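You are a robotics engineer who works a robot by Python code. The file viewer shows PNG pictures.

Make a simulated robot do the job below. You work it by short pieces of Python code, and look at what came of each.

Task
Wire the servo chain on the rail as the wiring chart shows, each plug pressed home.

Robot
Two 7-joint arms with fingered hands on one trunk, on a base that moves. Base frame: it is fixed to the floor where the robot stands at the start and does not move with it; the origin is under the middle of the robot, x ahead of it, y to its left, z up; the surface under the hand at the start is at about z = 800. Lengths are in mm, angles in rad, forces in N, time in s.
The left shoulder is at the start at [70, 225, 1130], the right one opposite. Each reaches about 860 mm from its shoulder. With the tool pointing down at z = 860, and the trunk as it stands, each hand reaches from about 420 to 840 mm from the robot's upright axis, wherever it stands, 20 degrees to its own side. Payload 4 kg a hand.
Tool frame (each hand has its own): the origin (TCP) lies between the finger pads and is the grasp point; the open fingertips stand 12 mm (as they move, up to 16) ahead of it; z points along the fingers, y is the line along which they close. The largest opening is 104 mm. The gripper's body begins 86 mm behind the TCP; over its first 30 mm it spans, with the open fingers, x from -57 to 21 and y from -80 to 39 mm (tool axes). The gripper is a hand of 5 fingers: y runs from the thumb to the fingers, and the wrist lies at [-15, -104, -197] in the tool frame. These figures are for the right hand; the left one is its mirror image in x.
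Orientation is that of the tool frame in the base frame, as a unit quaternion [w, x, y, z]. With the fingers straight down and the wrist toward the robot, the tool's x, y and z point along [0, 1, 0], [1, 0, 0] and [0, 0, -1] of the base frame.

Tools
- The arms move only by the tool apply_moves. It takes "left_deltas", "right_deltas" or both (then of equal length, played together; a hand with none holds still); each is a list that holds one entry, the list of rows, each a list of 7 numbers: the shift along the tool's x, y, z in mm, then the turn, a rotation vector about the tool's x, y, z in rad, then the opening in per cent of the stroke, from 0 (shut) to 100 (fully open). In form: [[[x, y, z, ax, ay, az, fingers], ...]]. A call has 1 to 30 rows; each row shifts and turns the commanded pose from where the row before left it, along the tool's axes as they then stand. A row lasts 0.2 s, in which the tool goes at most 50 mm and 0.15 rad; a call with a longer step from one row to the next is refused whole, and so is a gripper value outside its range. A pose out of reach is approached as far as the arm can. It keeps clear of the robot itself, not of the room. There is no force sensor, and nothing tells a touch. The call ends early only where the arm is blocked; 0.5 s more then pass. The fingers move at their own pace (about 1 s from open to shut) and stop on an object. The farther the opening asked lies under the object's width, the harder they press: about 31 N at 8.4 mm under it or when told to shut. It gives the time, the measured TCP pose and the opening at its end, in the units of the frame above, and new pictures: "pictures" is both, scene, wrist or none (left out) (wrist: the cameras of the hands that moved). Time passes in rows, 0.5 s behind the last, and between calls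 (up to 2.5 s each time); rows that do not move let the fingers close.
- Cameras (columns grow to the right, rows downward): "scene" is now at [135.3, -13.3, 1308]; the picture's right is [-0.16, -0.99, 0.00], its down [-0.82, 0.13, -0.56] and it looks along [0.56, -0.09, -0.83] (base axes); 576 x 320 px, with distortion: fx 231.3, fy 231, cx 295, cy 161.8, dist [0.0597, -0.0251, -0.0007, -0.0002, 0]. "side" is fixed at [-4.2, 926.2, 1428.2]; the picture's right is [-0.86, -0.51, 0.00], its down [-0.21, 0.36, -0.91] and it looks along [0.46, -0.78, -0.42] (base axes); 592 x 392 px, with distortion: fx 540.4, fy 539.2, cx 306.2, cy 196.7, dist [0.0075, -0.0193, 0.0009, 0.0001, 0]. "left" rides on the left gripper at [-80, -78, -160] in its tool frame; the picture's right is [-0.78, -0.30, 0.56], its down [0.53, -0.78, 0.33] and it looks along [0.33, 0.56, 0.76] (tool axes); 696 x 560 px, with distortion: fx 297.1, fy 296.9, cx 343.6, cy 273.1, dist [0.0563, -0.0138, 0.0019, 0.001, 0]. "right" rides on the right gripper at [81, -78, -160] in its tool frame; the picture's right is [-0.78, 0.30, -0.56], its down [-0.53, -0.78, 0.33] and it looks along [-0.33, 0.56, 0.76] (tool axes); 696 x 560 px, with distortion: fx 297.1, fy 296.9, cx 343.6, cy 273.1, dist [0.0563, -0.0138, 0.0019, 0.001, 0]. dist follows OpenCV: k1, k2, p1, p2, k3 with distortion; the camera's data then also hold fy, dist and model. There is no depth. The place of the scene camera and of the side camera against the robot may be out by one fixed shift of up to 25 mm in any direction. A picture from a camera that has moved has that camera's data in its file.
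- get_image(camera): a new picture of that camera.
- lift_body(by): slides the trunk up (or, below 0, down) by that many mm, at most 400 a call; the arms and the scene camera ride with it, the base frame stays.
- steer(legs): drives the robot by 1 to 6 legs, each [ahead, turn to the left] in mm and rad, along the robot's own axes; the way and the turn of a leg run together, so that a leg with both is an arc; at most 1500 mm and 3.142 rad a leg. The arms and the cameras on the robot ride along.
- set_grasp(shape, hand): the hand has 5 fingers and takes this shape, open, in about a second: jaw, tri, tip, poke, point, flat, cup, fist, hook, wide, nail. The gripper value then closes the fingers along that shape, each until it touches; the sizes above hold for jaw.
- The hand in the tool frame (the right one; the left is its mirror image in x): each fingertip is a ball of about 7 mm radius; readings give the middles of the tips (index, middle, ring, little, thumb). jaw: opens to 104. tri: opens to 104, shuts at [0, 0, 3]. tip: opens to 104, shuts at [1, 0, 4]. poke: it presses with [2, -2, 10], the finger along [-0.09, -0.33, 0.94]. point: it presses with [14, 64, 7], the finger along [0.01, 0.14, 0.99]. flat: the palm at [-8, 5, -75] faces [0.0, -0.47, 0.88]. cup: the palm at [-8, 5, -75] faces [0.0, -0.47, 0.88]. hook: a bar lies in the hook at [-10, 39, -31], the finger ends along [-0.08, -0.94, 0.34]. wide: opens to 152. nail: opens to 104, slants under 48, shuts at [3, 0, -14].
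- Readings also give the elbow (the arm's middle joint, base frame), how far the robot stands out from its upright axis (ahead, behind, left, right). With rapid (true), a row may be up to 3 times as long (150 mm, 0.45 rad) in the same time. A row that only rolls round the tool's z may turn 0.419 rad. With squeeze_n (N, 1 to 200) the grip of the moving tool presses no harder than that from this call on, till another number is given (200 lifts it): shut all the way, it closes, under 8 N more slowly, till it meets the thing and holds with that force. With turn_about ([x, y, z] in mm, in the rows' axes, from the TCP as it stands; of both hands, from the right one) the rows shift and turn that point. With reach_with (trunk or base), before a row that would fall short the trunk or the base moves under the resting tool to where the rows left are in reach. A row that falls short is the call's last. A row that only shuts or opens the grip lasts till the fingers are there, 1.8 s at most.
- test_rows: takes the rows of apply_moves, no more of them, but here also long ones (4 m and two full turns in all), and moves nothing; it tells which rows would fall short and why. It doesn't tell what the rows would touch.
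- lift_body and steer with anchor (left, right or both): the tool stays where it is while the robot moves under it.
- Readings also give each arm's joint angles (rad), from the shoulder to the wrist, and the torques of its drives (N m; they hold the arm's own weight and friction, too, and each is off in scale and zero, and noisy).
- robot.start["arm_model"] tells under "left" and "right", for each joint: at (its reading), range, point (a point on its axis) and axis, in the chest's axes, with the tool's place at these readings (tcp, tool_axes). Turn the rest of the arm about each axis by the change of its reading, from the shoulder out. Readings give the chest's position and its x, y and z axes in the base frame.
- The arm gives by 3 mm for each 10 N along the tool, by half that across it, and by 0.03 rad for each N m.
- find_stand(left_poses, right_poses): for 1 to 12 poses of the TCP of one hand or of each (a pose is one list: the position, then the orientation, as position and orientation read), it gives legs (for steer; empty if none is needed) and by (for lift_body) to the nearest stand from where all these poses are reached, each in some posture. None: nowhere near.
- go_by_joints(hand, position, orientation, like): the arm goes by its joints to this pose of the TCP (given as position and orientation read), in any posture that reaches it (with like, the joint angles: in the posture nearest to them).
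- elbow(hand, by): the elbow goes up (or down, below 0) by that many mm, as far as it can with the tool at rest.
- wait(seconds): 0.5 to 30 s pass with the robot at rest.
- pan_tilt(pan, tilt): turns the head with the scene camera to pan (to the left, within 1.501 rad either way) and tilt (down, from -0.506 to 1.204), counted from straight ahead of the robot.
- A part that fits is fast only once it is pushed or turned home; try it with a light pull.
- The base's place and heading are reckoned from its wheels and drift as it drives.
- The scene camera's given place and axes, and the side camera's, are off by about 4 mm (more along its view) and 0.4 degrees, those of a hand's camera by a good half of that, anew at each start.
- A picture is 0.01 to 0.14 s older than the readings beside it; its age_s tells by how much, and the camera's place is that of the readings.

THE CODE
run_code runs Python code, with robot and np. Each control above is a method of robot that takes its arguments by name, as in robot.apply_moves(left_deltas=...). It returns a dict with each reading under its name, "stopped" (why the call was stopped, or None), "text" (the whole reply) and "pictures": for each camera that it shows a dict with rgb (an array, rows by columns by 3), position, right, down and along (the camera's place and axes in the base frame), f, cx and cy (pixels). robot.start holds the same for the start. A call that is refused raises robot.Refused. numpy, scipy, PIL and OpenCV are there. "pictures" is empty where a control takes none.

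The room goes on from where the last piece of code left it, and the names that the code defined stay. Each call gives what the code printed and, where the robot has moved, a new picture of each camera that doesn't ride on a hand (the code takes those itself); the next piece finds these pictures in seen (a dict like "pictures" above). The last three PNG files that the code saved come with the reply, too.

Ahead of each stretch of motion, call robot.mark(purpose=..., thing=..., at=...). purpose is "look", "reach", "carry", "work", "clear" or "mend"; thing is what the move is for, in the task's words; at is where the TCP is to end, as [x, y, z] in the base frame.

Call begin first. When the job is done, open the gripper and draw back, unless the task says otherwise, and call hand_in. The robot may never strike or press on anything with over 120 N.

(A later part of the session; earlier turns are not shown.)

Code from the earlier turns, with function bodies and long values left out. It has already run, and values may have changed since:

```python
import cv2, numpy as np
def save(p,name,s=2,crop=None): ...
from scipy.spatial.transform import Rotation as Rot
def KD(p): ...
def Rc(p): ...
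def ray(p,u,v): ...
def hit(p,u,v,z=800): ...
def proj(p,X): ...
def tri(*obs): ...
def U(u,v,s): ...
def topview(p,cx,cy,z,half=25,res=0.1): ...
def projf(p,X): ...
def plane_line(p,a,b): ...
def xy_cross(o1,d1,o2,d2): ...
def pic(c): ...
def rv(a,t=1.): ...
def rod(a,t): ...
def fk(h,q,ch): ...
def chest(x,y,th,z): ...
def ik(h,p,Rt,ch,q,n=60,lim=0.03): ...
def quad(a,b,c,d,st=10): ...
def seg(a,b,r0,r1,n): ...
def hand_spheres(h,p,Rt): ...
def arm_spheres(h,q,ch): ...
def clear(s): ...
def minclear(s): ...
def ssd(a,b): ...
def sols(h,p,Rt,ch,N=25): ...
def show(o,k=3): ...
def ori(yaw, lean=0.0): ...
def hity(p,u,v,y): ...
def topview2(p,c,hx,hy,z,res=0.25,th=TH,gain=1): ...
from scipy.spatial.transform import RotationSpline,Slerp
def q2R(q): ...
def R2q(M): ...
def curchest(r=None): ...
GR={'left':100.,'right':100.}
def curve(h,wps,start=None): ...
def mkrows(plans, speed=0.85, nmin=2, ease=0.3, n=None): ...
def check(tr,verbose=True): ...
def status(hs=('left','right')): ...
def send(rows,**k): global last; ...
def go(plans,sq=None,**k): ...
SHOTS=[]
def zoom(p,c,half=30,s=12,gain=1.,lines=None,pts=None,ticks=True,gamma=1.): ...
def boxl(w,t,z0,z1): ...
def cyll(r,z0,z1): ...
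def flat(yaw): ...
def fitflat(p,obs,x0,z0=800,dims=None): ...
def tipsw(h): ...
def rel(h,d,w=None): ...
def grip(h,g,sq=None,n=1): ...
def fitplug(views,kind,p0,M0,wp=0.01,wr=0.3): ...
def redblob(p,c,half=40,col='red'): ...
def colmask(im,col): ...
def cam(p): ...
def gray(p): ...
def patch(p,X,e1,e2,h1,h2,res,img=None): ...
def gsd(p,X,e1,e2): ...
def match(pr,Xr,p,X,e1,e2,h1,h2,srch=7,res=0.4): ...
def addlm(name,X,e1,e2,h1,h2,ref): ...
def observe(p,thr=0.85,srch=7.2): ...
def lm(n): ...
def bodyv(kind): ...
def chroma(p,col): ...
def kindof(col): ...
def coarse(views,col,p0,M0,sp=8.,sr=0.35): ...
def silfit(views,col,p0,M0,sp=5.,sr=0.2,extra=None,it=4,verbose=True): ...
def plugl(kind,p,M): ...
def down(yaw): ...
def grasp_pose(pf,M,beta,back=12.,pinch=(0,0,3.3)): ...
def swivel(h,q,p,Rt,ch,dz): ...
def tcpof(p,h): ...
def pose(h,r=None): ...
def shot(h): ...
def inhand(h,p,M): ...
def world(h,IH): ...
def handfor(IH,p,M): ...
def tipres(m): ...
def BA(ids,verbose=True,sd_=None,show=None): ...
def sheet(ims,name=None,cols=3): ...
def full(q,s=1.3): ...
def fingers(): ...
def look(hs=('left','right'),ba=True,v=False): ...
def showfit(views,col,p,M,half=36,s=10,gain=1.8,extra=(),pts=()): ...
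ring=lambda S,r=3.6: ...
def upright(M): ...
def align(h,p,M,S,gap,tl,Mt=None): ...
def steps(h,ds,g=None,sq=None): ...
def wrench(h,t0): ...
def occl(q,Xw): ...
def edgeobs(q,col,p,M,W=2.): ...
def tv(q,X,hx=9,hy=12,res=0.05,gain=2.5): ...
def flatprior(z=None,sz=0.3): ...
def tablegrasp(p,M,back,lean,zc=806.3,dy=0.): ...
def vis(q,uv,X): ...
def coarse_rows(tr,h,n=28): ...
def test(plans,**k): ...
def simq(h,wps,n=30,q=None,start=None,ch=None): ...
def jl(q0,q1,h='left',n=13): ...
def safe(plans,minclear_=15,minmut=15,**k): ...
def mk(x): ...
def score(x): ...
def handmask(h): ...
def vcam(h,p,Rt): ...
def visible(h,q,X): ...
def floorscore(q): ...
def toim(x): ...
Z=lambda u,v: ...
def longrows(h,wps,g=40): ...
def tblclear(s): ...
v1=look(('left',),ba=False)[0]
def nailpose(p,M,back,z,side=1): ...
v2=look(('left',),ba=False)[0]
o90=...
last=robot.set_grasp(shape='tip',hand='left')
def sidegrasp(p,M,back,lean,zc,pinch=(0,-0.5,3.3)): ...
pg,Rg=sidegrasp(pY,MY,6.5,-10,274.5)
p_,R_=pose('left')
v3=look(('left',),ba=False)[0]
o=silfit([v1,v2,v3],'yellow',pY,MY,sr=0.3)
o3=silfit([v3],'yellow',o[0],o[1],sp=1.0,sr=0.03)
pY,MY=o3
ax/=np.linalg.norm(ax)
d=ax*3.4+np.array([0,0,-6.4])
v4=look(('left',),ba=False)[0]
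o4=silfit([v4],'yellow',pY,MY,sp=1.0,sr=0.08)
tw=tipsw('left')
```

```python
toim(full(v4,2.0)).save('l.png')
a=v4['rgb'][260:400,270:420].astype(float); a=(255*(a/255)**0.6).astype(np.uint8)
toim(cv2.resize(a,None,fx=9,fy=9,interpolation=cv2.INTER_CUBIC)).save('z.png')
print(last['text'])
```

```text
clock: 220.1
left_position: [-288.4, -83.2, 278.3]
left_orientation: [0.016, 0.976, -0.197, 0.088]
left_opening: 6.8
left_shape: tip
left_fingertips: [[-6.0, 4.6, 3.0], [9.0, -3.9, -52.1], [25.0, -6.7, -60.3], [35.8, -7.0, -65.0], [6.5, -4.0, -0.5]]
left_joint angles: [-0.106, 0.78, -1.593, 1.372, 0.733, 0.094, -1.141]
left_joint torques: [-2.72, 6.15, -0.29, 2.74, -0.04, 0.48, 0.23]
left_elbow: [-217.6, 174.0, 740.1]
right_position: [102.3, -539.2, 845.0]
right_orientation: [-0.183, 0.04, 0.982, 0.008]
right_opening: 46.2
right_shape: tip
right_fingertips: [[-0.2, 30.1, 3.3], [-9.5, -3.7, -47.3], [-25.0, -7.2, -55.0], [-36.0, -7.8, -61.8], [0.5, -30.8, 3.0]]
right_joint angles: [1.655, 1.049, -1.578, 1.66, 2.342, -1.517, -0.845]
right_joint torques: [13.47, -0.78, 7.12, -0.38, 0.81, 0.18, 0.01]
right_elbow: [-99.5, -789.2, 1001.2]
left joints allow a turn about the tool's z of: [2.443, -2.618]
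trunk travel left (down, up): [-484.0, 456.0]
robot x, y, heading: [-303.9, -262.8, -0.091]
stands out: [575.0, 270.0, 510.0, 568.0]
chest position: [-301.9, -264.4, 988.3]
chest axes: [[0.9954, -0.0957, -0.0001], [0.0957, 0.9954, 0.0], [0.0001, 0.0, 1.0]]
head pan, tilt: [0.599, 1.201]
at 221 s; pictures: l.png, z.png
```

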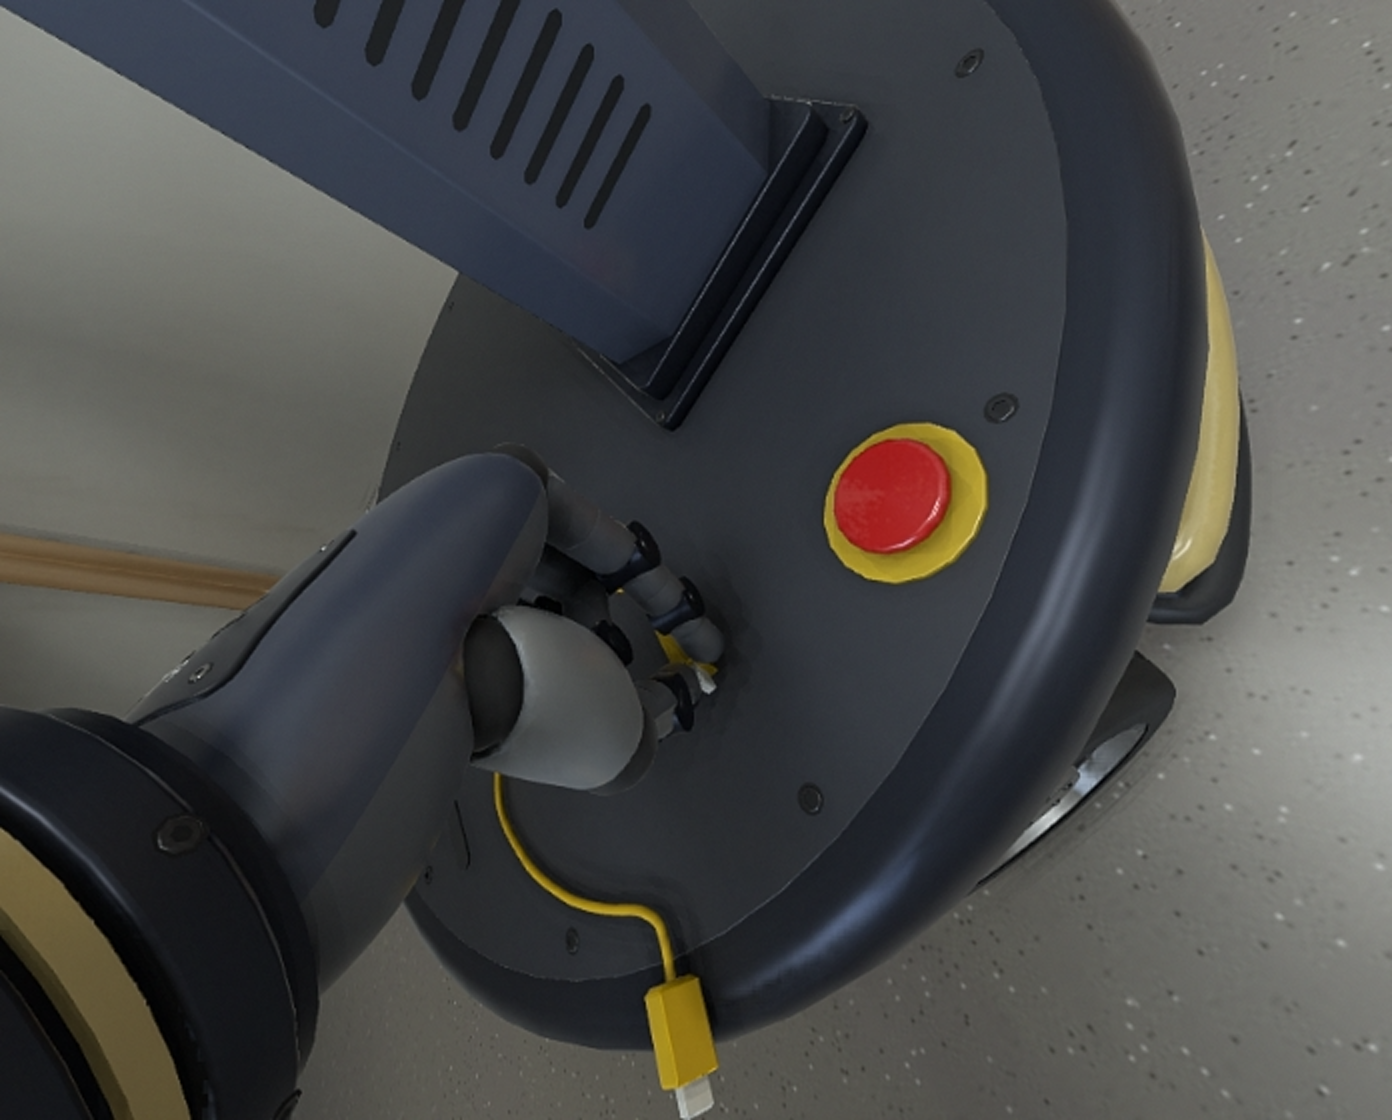

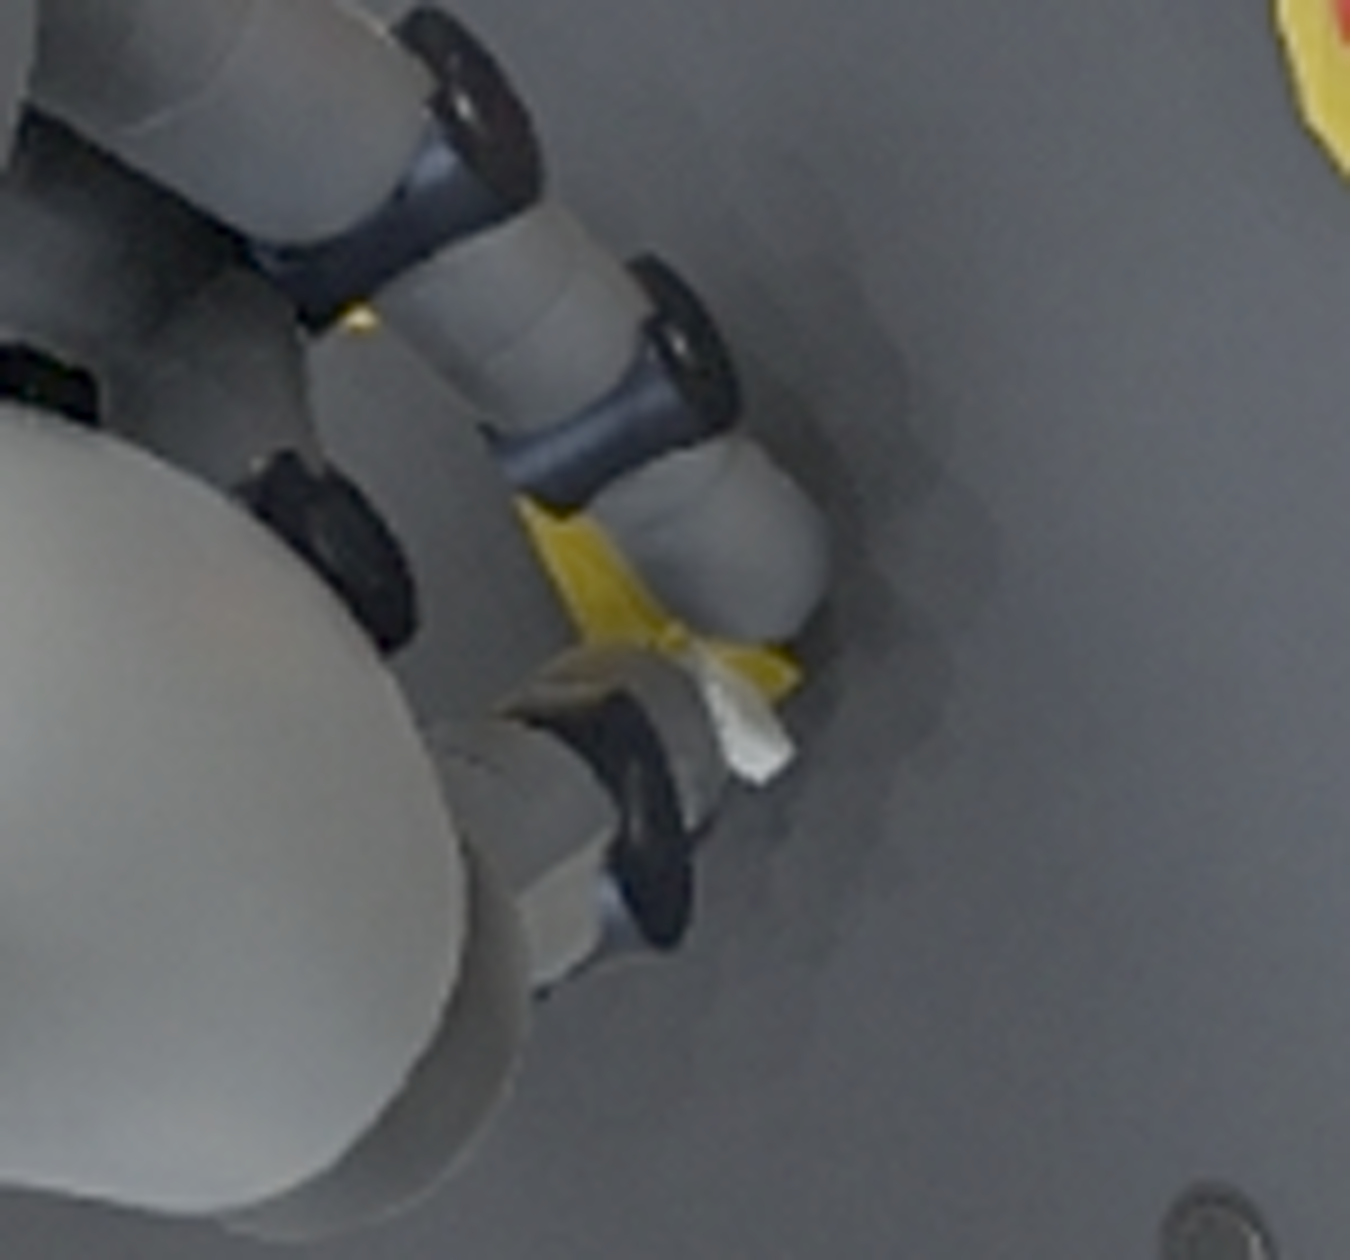

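```python
robot.mark(purpose='mend',thing='yellow cable (let go of a twisted grip)',at=[-288.,-83.,310.])
grip('left',28)
steps('left',[[0,0,10],[0,0,14],[0,0,10]])
v5=look(('left',),ba=False)[0]
toim(full(v5,2.0)).save('l.png')
print(last['left_fingertips'])
```

```text
left opening 29.2 [0.1, 22.7, 3.5] [0.8, -21.3, 3.9] [-288.3, -83.4, 278.2]
left moved [ 0.5  0.5 34.5] asked [ 0  0 34] rot [-0.  0. -0.] tq [-3.0, 6.57, -0.64, 2.91, 0.02, 0.47, 0.23] tips [0.1, 22.7, 3.5] [0.8, -21.3, 3.9]
[[0.1, 22.7, 3.5], [9.0, -3.7, -46.4], [24.9, -7.5, -54.2], [36.2, -8.1, -61.9], [0.8, -21.3, 3.9]]
at 224 s; pictures: scene, side, l.png
```

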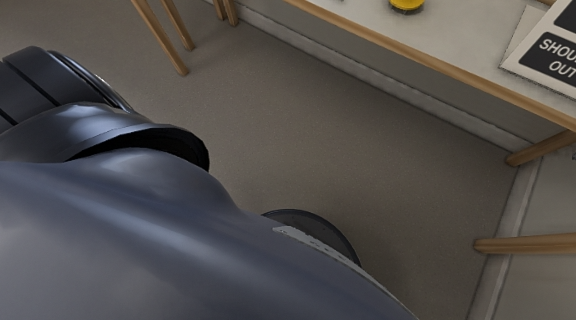

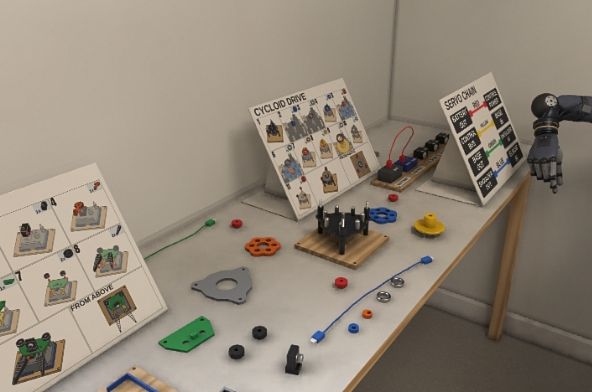

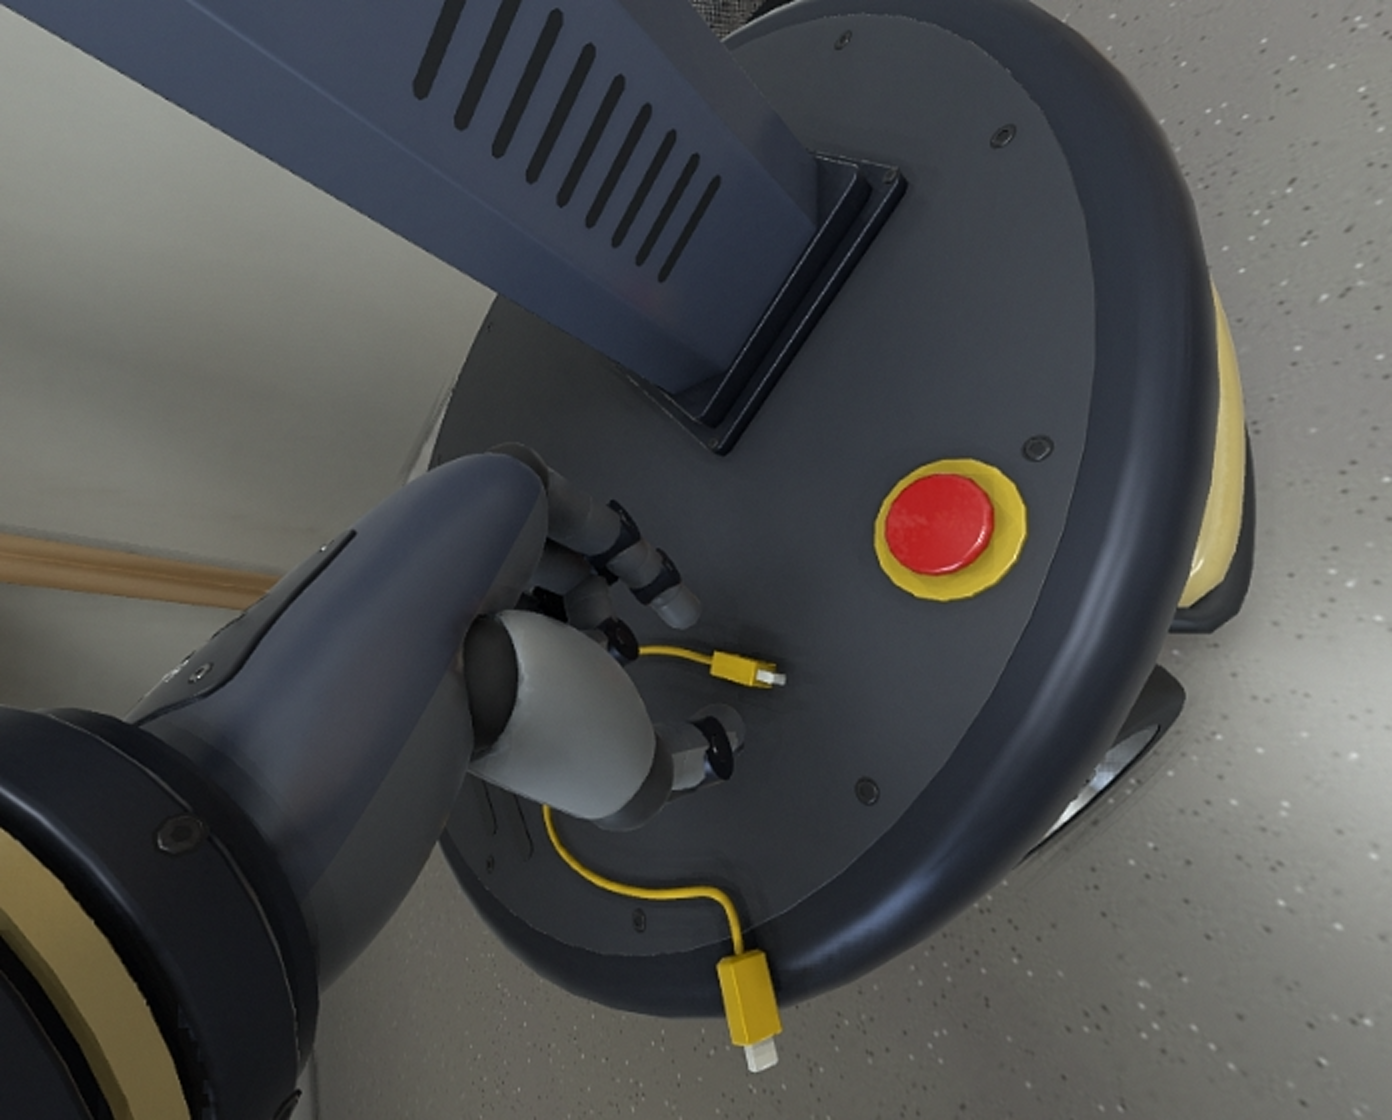

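```python
def edgeprior(z):
    return lambda p,M: np.array([(p[2]-z)/0.4, M[2,2]/0.01, M[2,1]/0.01])
print(flatprior(271.)(pY,MY))
a=hit(v5,722/2,663/2,279); b=hit(v5,750/2,672/2,279); yw=np.arctan2(b[1]-a[1],b[0]-a[0]); print(a,b,yw)
M0=flat(yw)@Rot.from_rotvec([0,0,np.pi/2]).as_matrix()
p0=b.copy(); p0[2]=273
c=coarse([v5],'yellow',p0,M0,sp=3,sr=0.15)
o5=silfit([v5],'yellow',c[0],c[1],extra=edgeprior(273.0))
o5b=silfit([v5],'yellow',o5[0],o5[1])
sheet(showfit([v5],'yellow',o5[0],o5[1],half=35,s=12,gain=1.3),'fit.png',cols=1)
robot.mark(purpose='mend',thing='yellow cable (pick it up from the base top)',at=[float(o5[0][0]),float(o5[0][1]),278.])
last=robot.set_grasp(shape='tri',hand='left'); GR['left']=100
print(last['left_fingertips'],last['left_opening'])
```

```text
[332.7 -11.6   7.2]
[-281.3  -94.8  279. ] [-287.1  -82.4  279. ] 2.0024659730049503
n [50] rms 0.18 front [-287.3  -81.3  273. ] axis [-0.44, 0.898, -0.0] w [0.001, 0.0, 1.0] sd [0.18, 0.29, 0.4] [0.5 0.4 0.4]
n [51] rms 0.18 front [-288.2  -80.   276.3] axis [-0.442, 0.89, 0.109] w [0.043, -0.1, 0.994] sd [1.05, 1.64, 2.6] [3.6 1.5 0.5]
[[-7.9, 57.9, 2.2], [8.9, 53.0, 5.3], [24.9, -7.5, -54.2], [36.2, -8.1, -61.9], [0.3, -58.1, 2.4]] 94.9
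at 225 s; pictures: scene, side, fit.png
```

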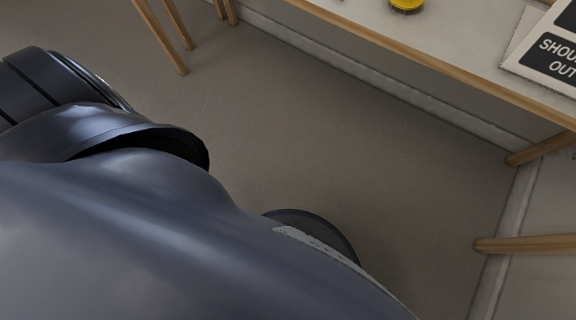

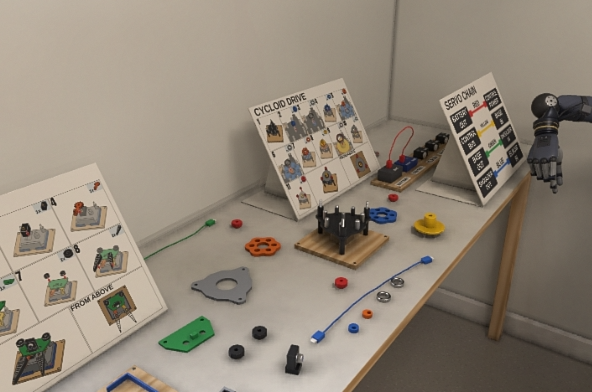

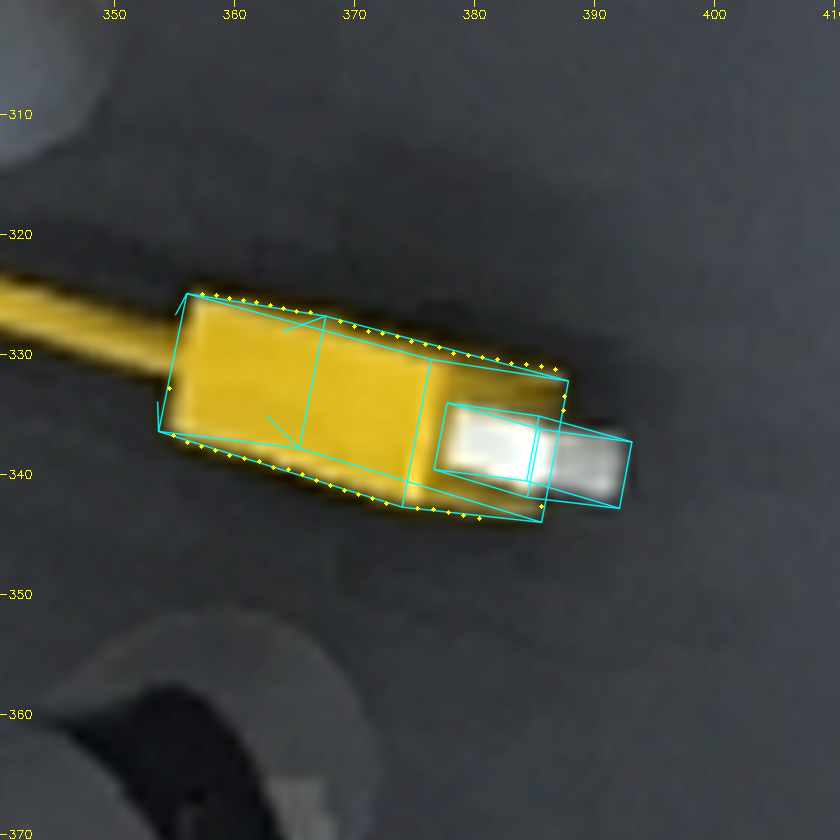

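```python
pY,MY=o5
pg,Rg=sidegrasp(pY,MY,10.7,0,274.6,pinch=(0.4,0,3.3)); print(pg)
p_,R_=pose('left')
W=[((p_+pg)/2+[0,0,10],Slerp([0,1],Rot.from_matrix([R_,Rg]))(0.85).as_matrix(),24),(pg+[0,0,6],Rg,20)]
test({'left':W},n=8)
go({'left':W},n=8)
print(last['left_fingertips'],last['left_opening'])
v6=look(('left',),ba=False)[0]
o6=silfit([v6],'yellow',pY,MY,extra=edgeprior(273.0))
def alltips(h):
    p,R=pose(h); return [p+R@np.array(t) for t in last[h+'_fingertips']]
tw=[alltips('left')[i] for i in (0,1,4)]
for t in tw: print(np.round(o6[1].T@(t-o6[0]),1), round(t[2]-o6[0][2],1))
sheet(showfit([v6],'yellow',o6[0],o6[1],half=50,s=10,gain=1.3,pts=tw),'fit.png',cols=1)
```

```text
[-282.8  -90.5  277.9]
rows 8 ikerr 0.0002 mutual 314
  left clear (477, 'drive', 8) low 273 q [0.47, 0.55, -2.26, 1.44, 1.21, -0.33, -1.53] elbow [-75.2 100.8 725.7]
every row is in reach
left err [-1.6 -1.  -0.2] [-0.02, -0.03, 0.27]
left [-283.6, -92.0, 283.5] open 20.5 q [0.401, 0.595, -2.129, 1.44, 1.187, -0.403, -1.588] elb [-93.5, 112.9, 721.3]
[[-9.0, 16.9, 4.7], [8.4, 18.1, 4.3], [24.9, -7.5, -54.2], [36.0, -8.5, -60.5], [0.1, -17.7, 2.7]] 20.5
n [50] rms 0.27 front [-285.5  -81.1  272.5] axis [-0.447, 0.895, 0.004] w [0.019, 0.005, 1.0] sd [0.11, 0.25, 0.39] [0.5 0.4 0.5]
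[  6.1 -20.7  -0.8] 6.5
[  6.6 -22.  -18.2] 6.9
[  8.8  13.8 -10. ] 8.5
at 230 s; pictures: scene, side, fit.png
```

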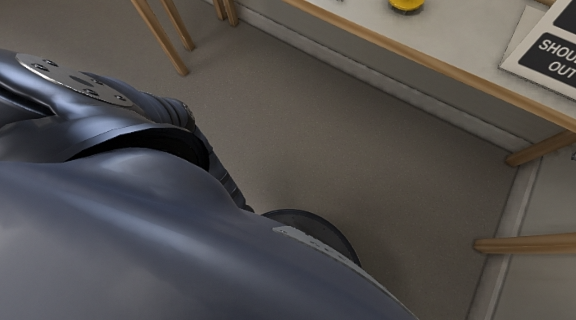

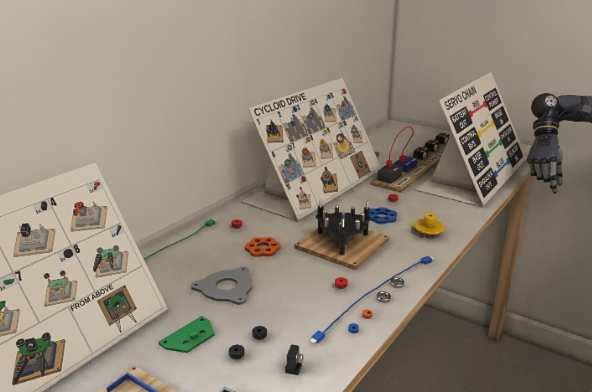

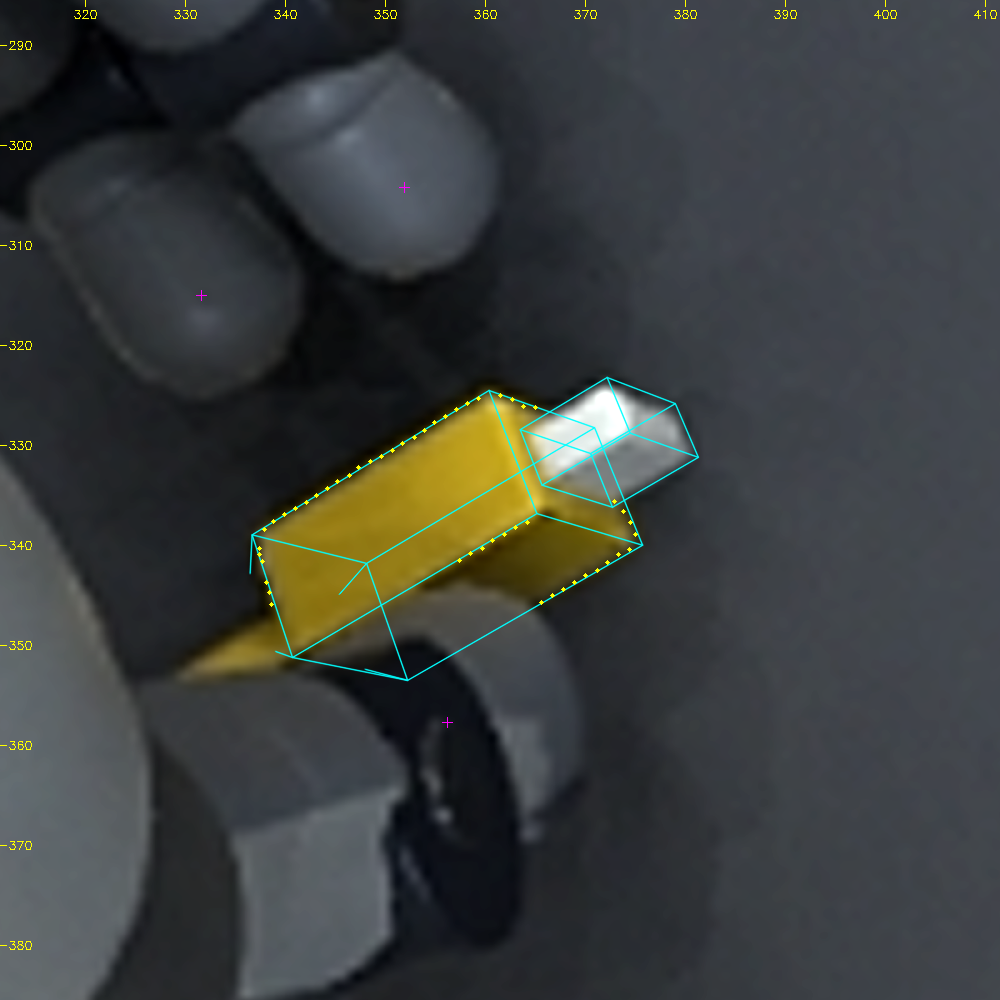

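```python
pY,MY=o6
d=MY[:,1]*3.6+MY[:,2]*(-1.2); d[2]=-5.6
steps('left',[d*0.6,d*0.4])
grip('left',0,6)
print(last['left_fingertips'],last['left_opening'])
v7=look(('left',),ba=False)[0]
o7=silfit([v7],'yellow',pY,MY,sp=1.5,sr=0.08)
tw=[alltips('left')[i] for i in (0,1,4)]
for t in tw: print(np.round(o7[1].T@(t-o7[0]),1), round(t[2]-o7[0][2],1))
sheet(showfit([v7],'yellow',o7[0],o7[1],half=50,s=10,gain=1.5,pts=tw),'fit.png',cols=1)
```

```text
left moved [ 4.3  0.3 -4.6] asked [ 3.8  0.5 -5.6] rot [ 0.  -0.1 -0. ] tq [2.59, 3.27, 0.17, 3.46, 0.31, -0.16, 0.2] tips [-9.0, 16.9, 4.7] [0.1, -17.7, 2.7]
left opening 3.1 [-8.2, 7.2, 3.6] [-0.1, -7.6, 2.2] [-279.8, -92.7, 278.6]
[[-8.2, 7.2, 3.6], [7.2, 6.8, 2.6], [25.0, -7.4, -59.8], [35.9, -7.8, -66.7], [-0.1, -7.6, 2.2]] 3.1
n [2] rms 0.08 front [-285.7  -80.8  272.4] axis [-0.449, 0.893, 0.007] w [0.021, 0.003, 1.0] sd [1.37, 0.89, 1.39] [4.5 4.6 4.5]
[ 3.4 -6.9 -3.4] 3.5
[  4.5  -6.6 -18.8] 4.5
[  5.2   7.9 -11.5] 5.0
at 232 s; pictures: scene, side, fit.png
```

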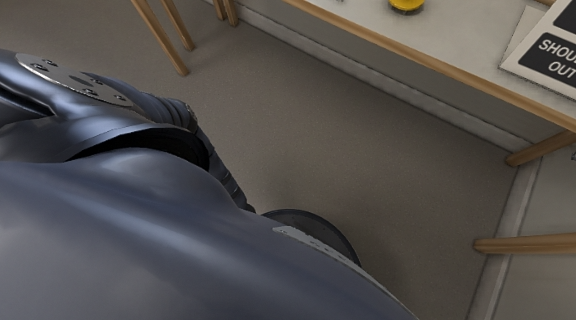

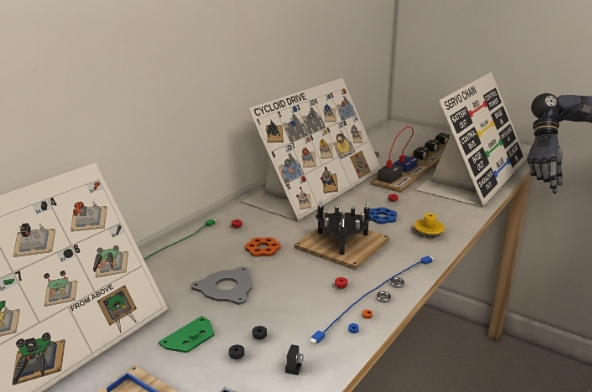

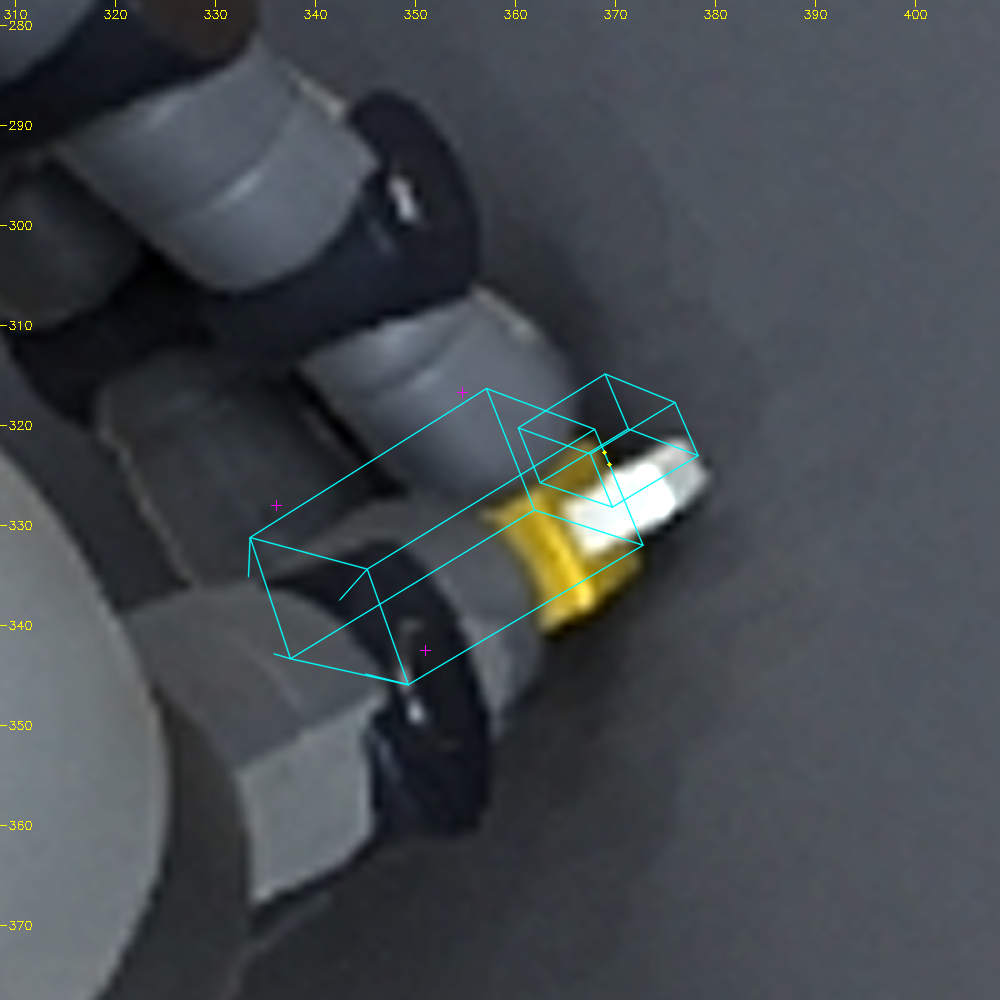

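```python
for s in SHOTS:
    t=np.array(s['tips']); 
    if t.shape[0]>=2:
        d=np.linalg.norm(t[0]-t[-1])
        if d<31: print(s['id'],s['hand'],round(d,1),np.round(t[0],1),np.round(t[-1],1))
ps=[pic('left')['rgb'] for i in range(6)]
a=np.mean(ps,0)[270:380,300:410]; a=(255*(a/255)**0.6).astype(np.uint8)
toim(cv2.resize(a,None,fx=12,fy=12,interpolation=cv2.INTER_CUBIC)).save('z.png')
```

```text
Traceback (most recent call last):
  File "code115", line 3, in <module>
    t=np.array(s['tips']);
               ~^^^^^^^^
KeyError: 'tips'
at 232 s; pictures: none, as the robot has not moved
```

```python
for s in SHOTS:
    if 'tips' not in s: continue
    t=np.array(s['tips']); 
    d=np.linalg.norm(t[0]-t[-1])
    if d<31: print(s['id'],s['hand'],round(d,1),np.round(t[0],1),np.round(t[-1],1))
ps=[pic('left')['rgb'] for i in range(6)]
a=np.mean(ps,0)[270:380,300:410]; a=(255*(a/255)**0.6).astype(np.uint8)
toim(cv2.resize(a,None,fx=12,fy=12,interpolation=cv2.INTER_CUBIC)).save('z.png')
```

```text
4 left 22.5 [-0.9 10.8  2.8] [  0.5 -11.7   2.4]
5 left 22.5 [-0.9 10.8  2.8] [  0.5 -11.7   2.4]
6 left 20.8 [-1.4 10.7  4.3] [ 0.7 -9.9  2.1]
7 left 22.8 [-1.4 10.7  3.9] [ -2.  -12.1   3. ]
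8 left 24.0 [-0.9 11.1  3.2] [  0.1 -12.9   2.9]
10 left 24.0 [-0.9 11.1  3.2] [  0.1 -12.9   2.9]
12 left 24.0 [-0.9 11.1  3.2] [  0.1 -12.9   2.9]
14 left 24.0 [-0.9 11.1  3.2] [  0.1 -12.9   2.9]
16 left 24.0 [-0.9 11.1  3.2] [  0.1 -12.9   2.9]
18 left 24.0 [-0.9 11.1  3.2] [  0.1 -12.9   2.9]
20 left 24.0 [-0.9 11.1  3.2] [  0.1 -12.9   2.9]
21 right 19.7 [1.2 8.7 3.6] [  0.  -11.    2.9]
22 left 22.5 [-0.8 10.5  3.1] [ -0.3 -12.    1.9]
23 right 20.7 [1.2 8.7 3.6] [  0.4 -12.    3.5]
25 right 20.7 [1.2 8.7 3.6] [  0.9 -12.    3. ]
27 right 20.7 [1.2 8.7 3.6] [  0.9 -12.    3. ]
29 right 20.7 [1.2 8.7 3.6] [  0.9 -12.    3. ]
31 right 20.7 [1.2 8.7 3.6] [  0.9 -12.    3. ]
33 right 20.4 [1.2 8.7 3.6] [ -0.5 -11.6   3.3]
35 right 20.4 [1.2 8.7 3.6] [ -0.5 -11.6   3.3]
37 right 21.5 [1.2 8.7 3.6] [  1.  -12.8   3.5]
38 left 20.9 [-2.   8.7  3.4] [  1.2 -11.9   1.7]
39 right 21.5 [1.2 8.7 3.6] [  1.  -12.8   3.5]
40 left 21.9 [-3.1  9.   4.3] [ -3.9 -12.8   2. ]
41 right 20.6 [1.2 8.7 3.6] [  0.2 -11.9   2.7]
42 left 21.9 [-3.1  9.   4.3] [ -3.9 -12.8   2. ]
43 right 20.6 [1.2 8.7 3.6] [  0.2 -11.9   2.7]
44 left 21.9 [-3.1  9.   4.3] [ -3.9 -12.8   2. ]
45 right 20.6 [1.2 8.7 3.6] [  0.2 -11.9   2.7]
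46 left 21.9 [-3.1  9.   4.3] [ -3.9 -12.8   2. ]
47 right 20.6 [1.2 8.7 3.6] [  0.2 -11.9   2.7]
48 left 21.9 [-3.1  9.   4.3] [ -3.9 -12.8   2. ]
49 right 20.6 [1.2 8.7 3.6] [  0.2 -11.9   2.7]
50 left 21.2 [-3.1  9.   4.3] [ -3.2 -12.1   2.3]
51 right 20.6 [1.2 8.7 3.6] [  0.2 -11.9   2.7]
52 left 21.2 [-3.1  9.   4.3] [ -3.2 -12.1   2.3]
53 right 20.6 [1.2 8.7 3.6] [  0.2 -11.9   2.7]
54 left 21.2 [-3.1  9.   4.3] [ -3.2 -12.1   2.3]
55 right 20.6 [1.2 8.7 3.6] [  0.2 -11.9   2.7]
56 left 21.4 [-12.8   8.2   4.5] [ -5.9 -11.9   2.4]
57 right 20.6 [1.2 8.7 3.6] [  0.2 -11.9   2.7]
58 left 20.3 [-5.7  8.8  4.9] [ -2.2 -11.    1.8]
59 right 20.6 [1.2 8.7 3.6] [  0.2 -11.9   2.7]
60 left 21.6 [-5.7  8.8  4.9] [ -1.7 -12.1   1.4]
61 right 20.6 [1.2 8.7 3.6] [  0.2 -11.9   2.7]
62 left 22.1 [-5.7  8.8  4.9] [ -0.7 -12.6   2.9]
63 right 20.6 [1.2 8.7 3.6] [  0.2 -11.9   2.7]
65 right 20.6 [1.2 8.7 3.6] [  0.2 -11.9   2.7]
67 right 19.3 [1.2 8.7 3.6] [  1.7 -10.6   3.6]
69 right 19.8 [1.2 8.7 3.6] [  1.4 -11.1   3.2]
71 right 22.0 [ 0.5 10.4  3.7] [  3.1 -11.4   3.2]
73 right 22.1 [ 0.5 10.4  3.7] [  2.3 -11.5   1.6]
75 right 21.2 [ 0.5 10.4  3.7] [ -1.  -10.7   3. ]
77 right 19.4 [1.4 8.7 3.4] [  2.6 -10.7   3.2]
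81 left 28.0 [ 0.2 13.8  3.1] [  0.  -14.2   2. ]
83 left 26.4 [-0.1 13.3  5.2] [  0.1 -13.1   3.6]
84 left 24.5 [-0.8 12.3  3.8] [  0.8 -12.1   3.8]
85 left 23.6 [-0.8 12.3  3.8] [ -1.3 -11.3   3.3]
86 left 24.5 [-0.8 12.3  3.8] [  0.4 -12.2   2.8]
87 left 9.6 [-1.8  3.7  3.6] [ 0.  -5.7  2.5]
92 left 15.6 [-6.   4.6  3. ] [ 6.5 -4.  -0.5]
95 left 16.9 [-8.2  7.2  3.6] [-0.1 -7.6  2.2]
at 232 s; pictures: z.png
```

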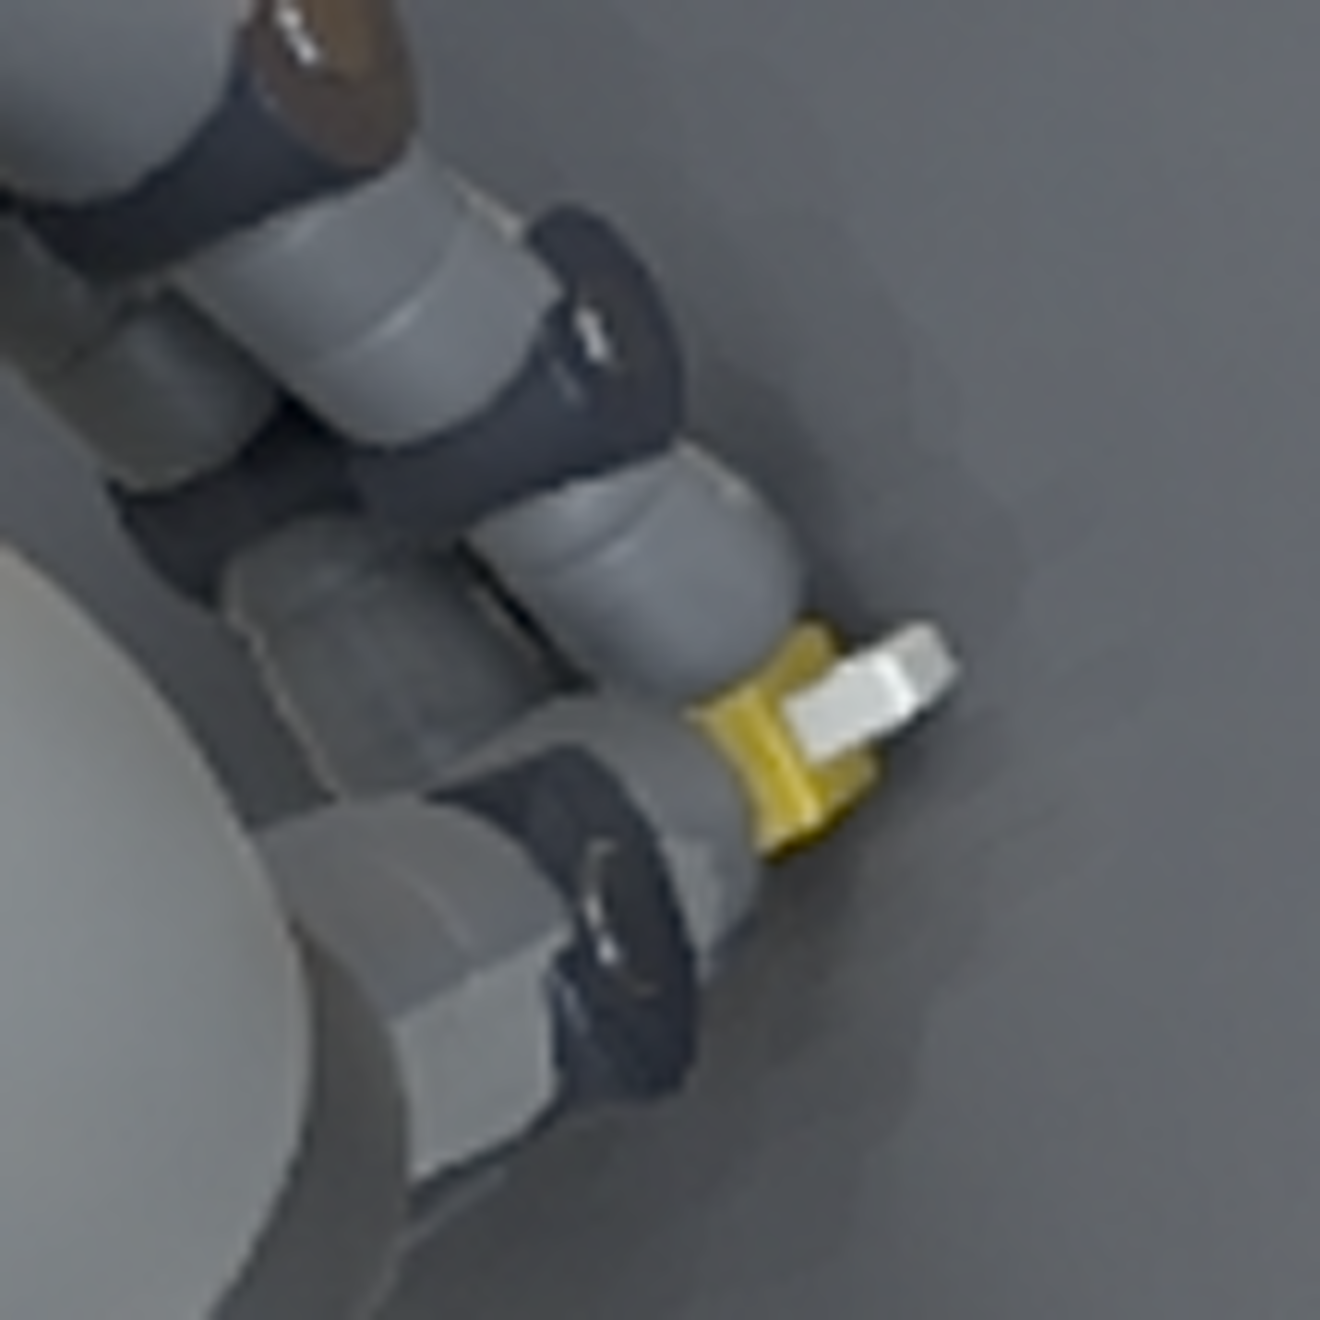

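```python
o56=silfit([v5,v6],'yellow',o6[0],o6[1])
print(o56[0])
def blobc(q,u,v,r=7):
    g=q['rgb'].astype(float).mean(2); 
    return u,v
toim(np.hstack([full(v6,1.3),full(v7,1.3)]) if not hasattr(full(v6,1.3),'save') else np.hstack([np.array(full(v6,1.3)),np.array(full(v7,1.3))])).save('l.png')
X,e=tri((v2,866/2-.25,806/2-.25),(v5,867/2-.25,791/2-.25),(v4,811/2-.25,798/2-.25),(v1,743/2-.25,582/2-.25)); print(X,e)
for q in (v6,v7): print(projf(q,X[None]) if True else 0)
for q in (v2,v3,v4,v5,v6,v7): print(np.round(q['position'],1), np.round(q['tcp'][0],1) if isinstance(q['tcp'],(tuple,list)) else q['tcp'])
```

```text
n [47, 51] rms 0.23 front [-286.1  -83.1  269.2] axis [-0.439, 0.898, -0.003] w [0.017, 0.012, 1.0] sd [0.05, 0.1, 0.12] [0.9 0.5 0.3]
[-286.1  -83.1  269.2]
[-282.4  -32.3  264. ] [0.7 0.6 0.8 0.4]
[[448.6 338.7]]
[[445.2 329.9]]
[-334.    15.9  478.6] [-285.2  -85.9  318.5]
[-358.8   27.7  427.1] [-286.5  -85.5  284.6]
[-360.8   30.7  419.5] [-288.5  -82.4  276.7]
[-360.    31.1  453.8] [-287.8  -82.1  311.1]
[-252.9   17.5  443.4] [-284.4  -91.6  283.7]
[-249.    17.9  439.4] [-280.1  -91.   279.6]
at 232 s; pictures: l.png
```

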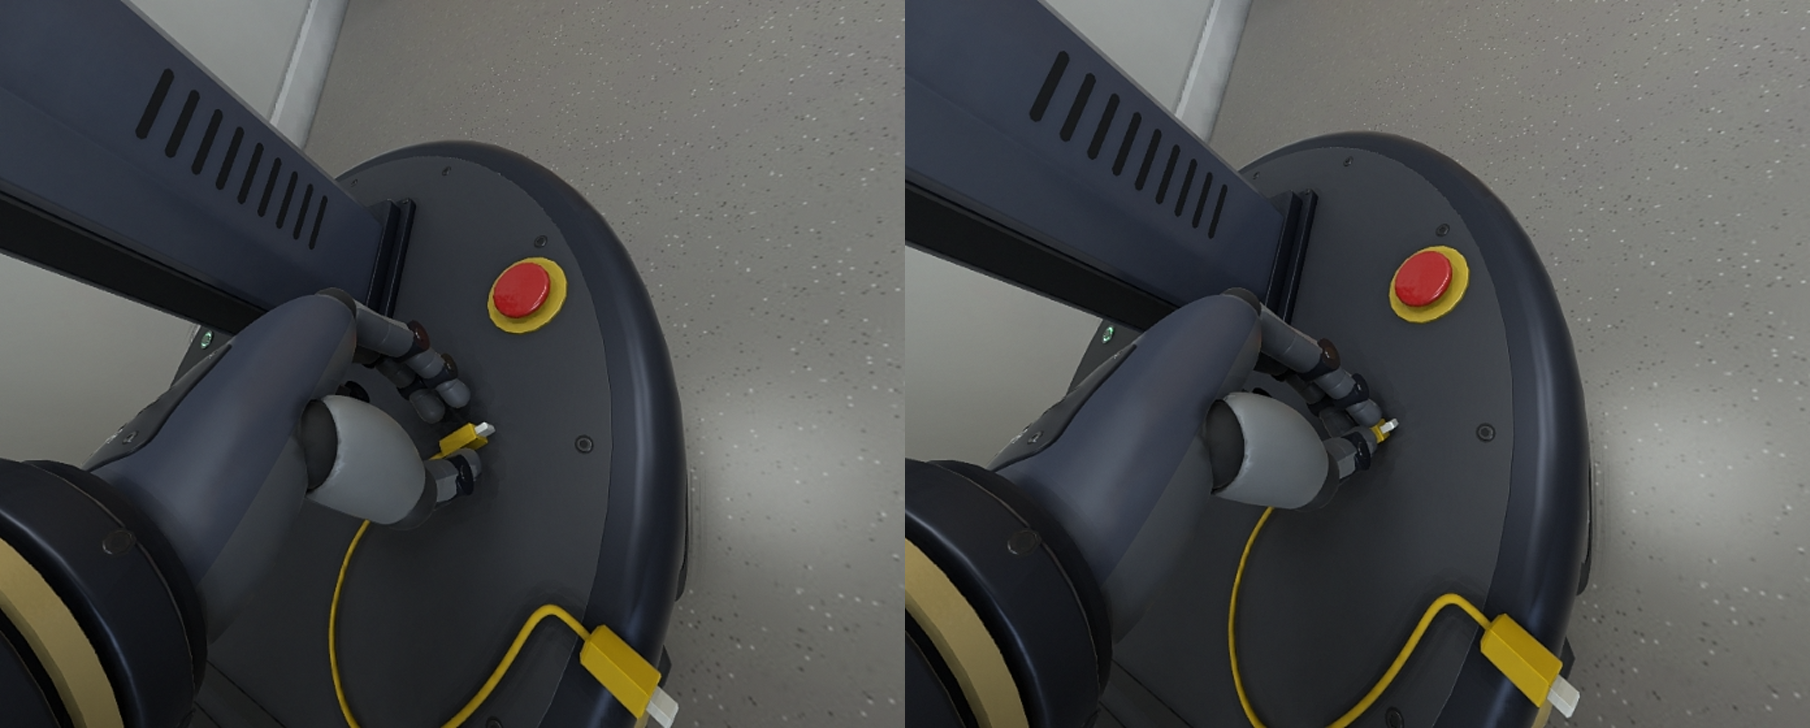

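```python
print(last['left_position'])
for g in (20,0):
  for dz in (3,4,5,6,7,8,10,12):
    t=robot.test_rows(left_deltas=[[[0,0,0,0,0,0,g],[0,0,dz,0,0,0,g]]])['text'].split('\n')
    print(g,dz,t[0][:170], t[1][-120:] if len(t)>1 and dz==3 else '')
```

```text
[-279.8, -92.7, 278.6]
20 3 every row is in reach 289.0, -87.0, 272.0], [-281.0, -102.0, 273.0], [-262.0, -111.0, 338.0], [-256.0, -120.0, 343.0], [-274.0, -89.0, 274.0]]
20 4 every row is in reach 
20 5 every row is in reach 
20 6 every row is in reach 
20 7 left hand would fall short: row 2 (row 2: the arm would meet the robot's body; short by 4.0 mm and 0.0 rad; no clear posture reaches the last pose from here; it does with 
20 8 left hand would fall short: row 2 (row 2: the arm would meet the robot's body; short by 5.0 mm and 0.0 rad; no clear posture reaches the last pose from here; it does with 
20 10 left hand would fall short: row 2 (row 2: the arm would meet the robot's body; short by 7.0 mm and 0.0 rad; no clear posture reaches the last pose from here; it does with 
20 12 left hand would fall short: row 2 (row 2: the arm would meet the robot's body; short by 9.0 mm and 0.0 rad; no clear posture reaches the last pose from here; it does with 
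0 3 every row is in reach 289.0, -87.0, 272.0], [-281.0, -102.0, 273.0], [-262.0, -111.0, 338.0], [-256.0, -120.0, 343.0], [-274.0, -89.0, 274.0]]
0 4 every row is in reach 
0 5 every row is in reach 
0 6 every row is in reach 
0 7 left hand would fall short: row 2 (row 2: the arm would meet the robot's body; short by 4.0 mm and 0.0 rad; no clear posture reaches the last pose from here; it does with 
0 8 left hand would fall short: row 2 (row 2: the arm would meet the robot's body; short by 5.0 mm and 0.0 rad; no clear posture reaches the last pose from here; it does with 
0 10 left hand would fall short: row 2 (row 2: the arm would meet the robot's body; short by 7.0 mm and 0.0 rad; no clear posture reaches the last pose from here; it does with 
0 12 left hand would fall short: row 2 (row 2: the arm would meet the robot's body; short by 9.0 mm and 0.0 rad; no clear posture reaches the last pose from here; it does with
at 232 s; pictures: scene, side
```

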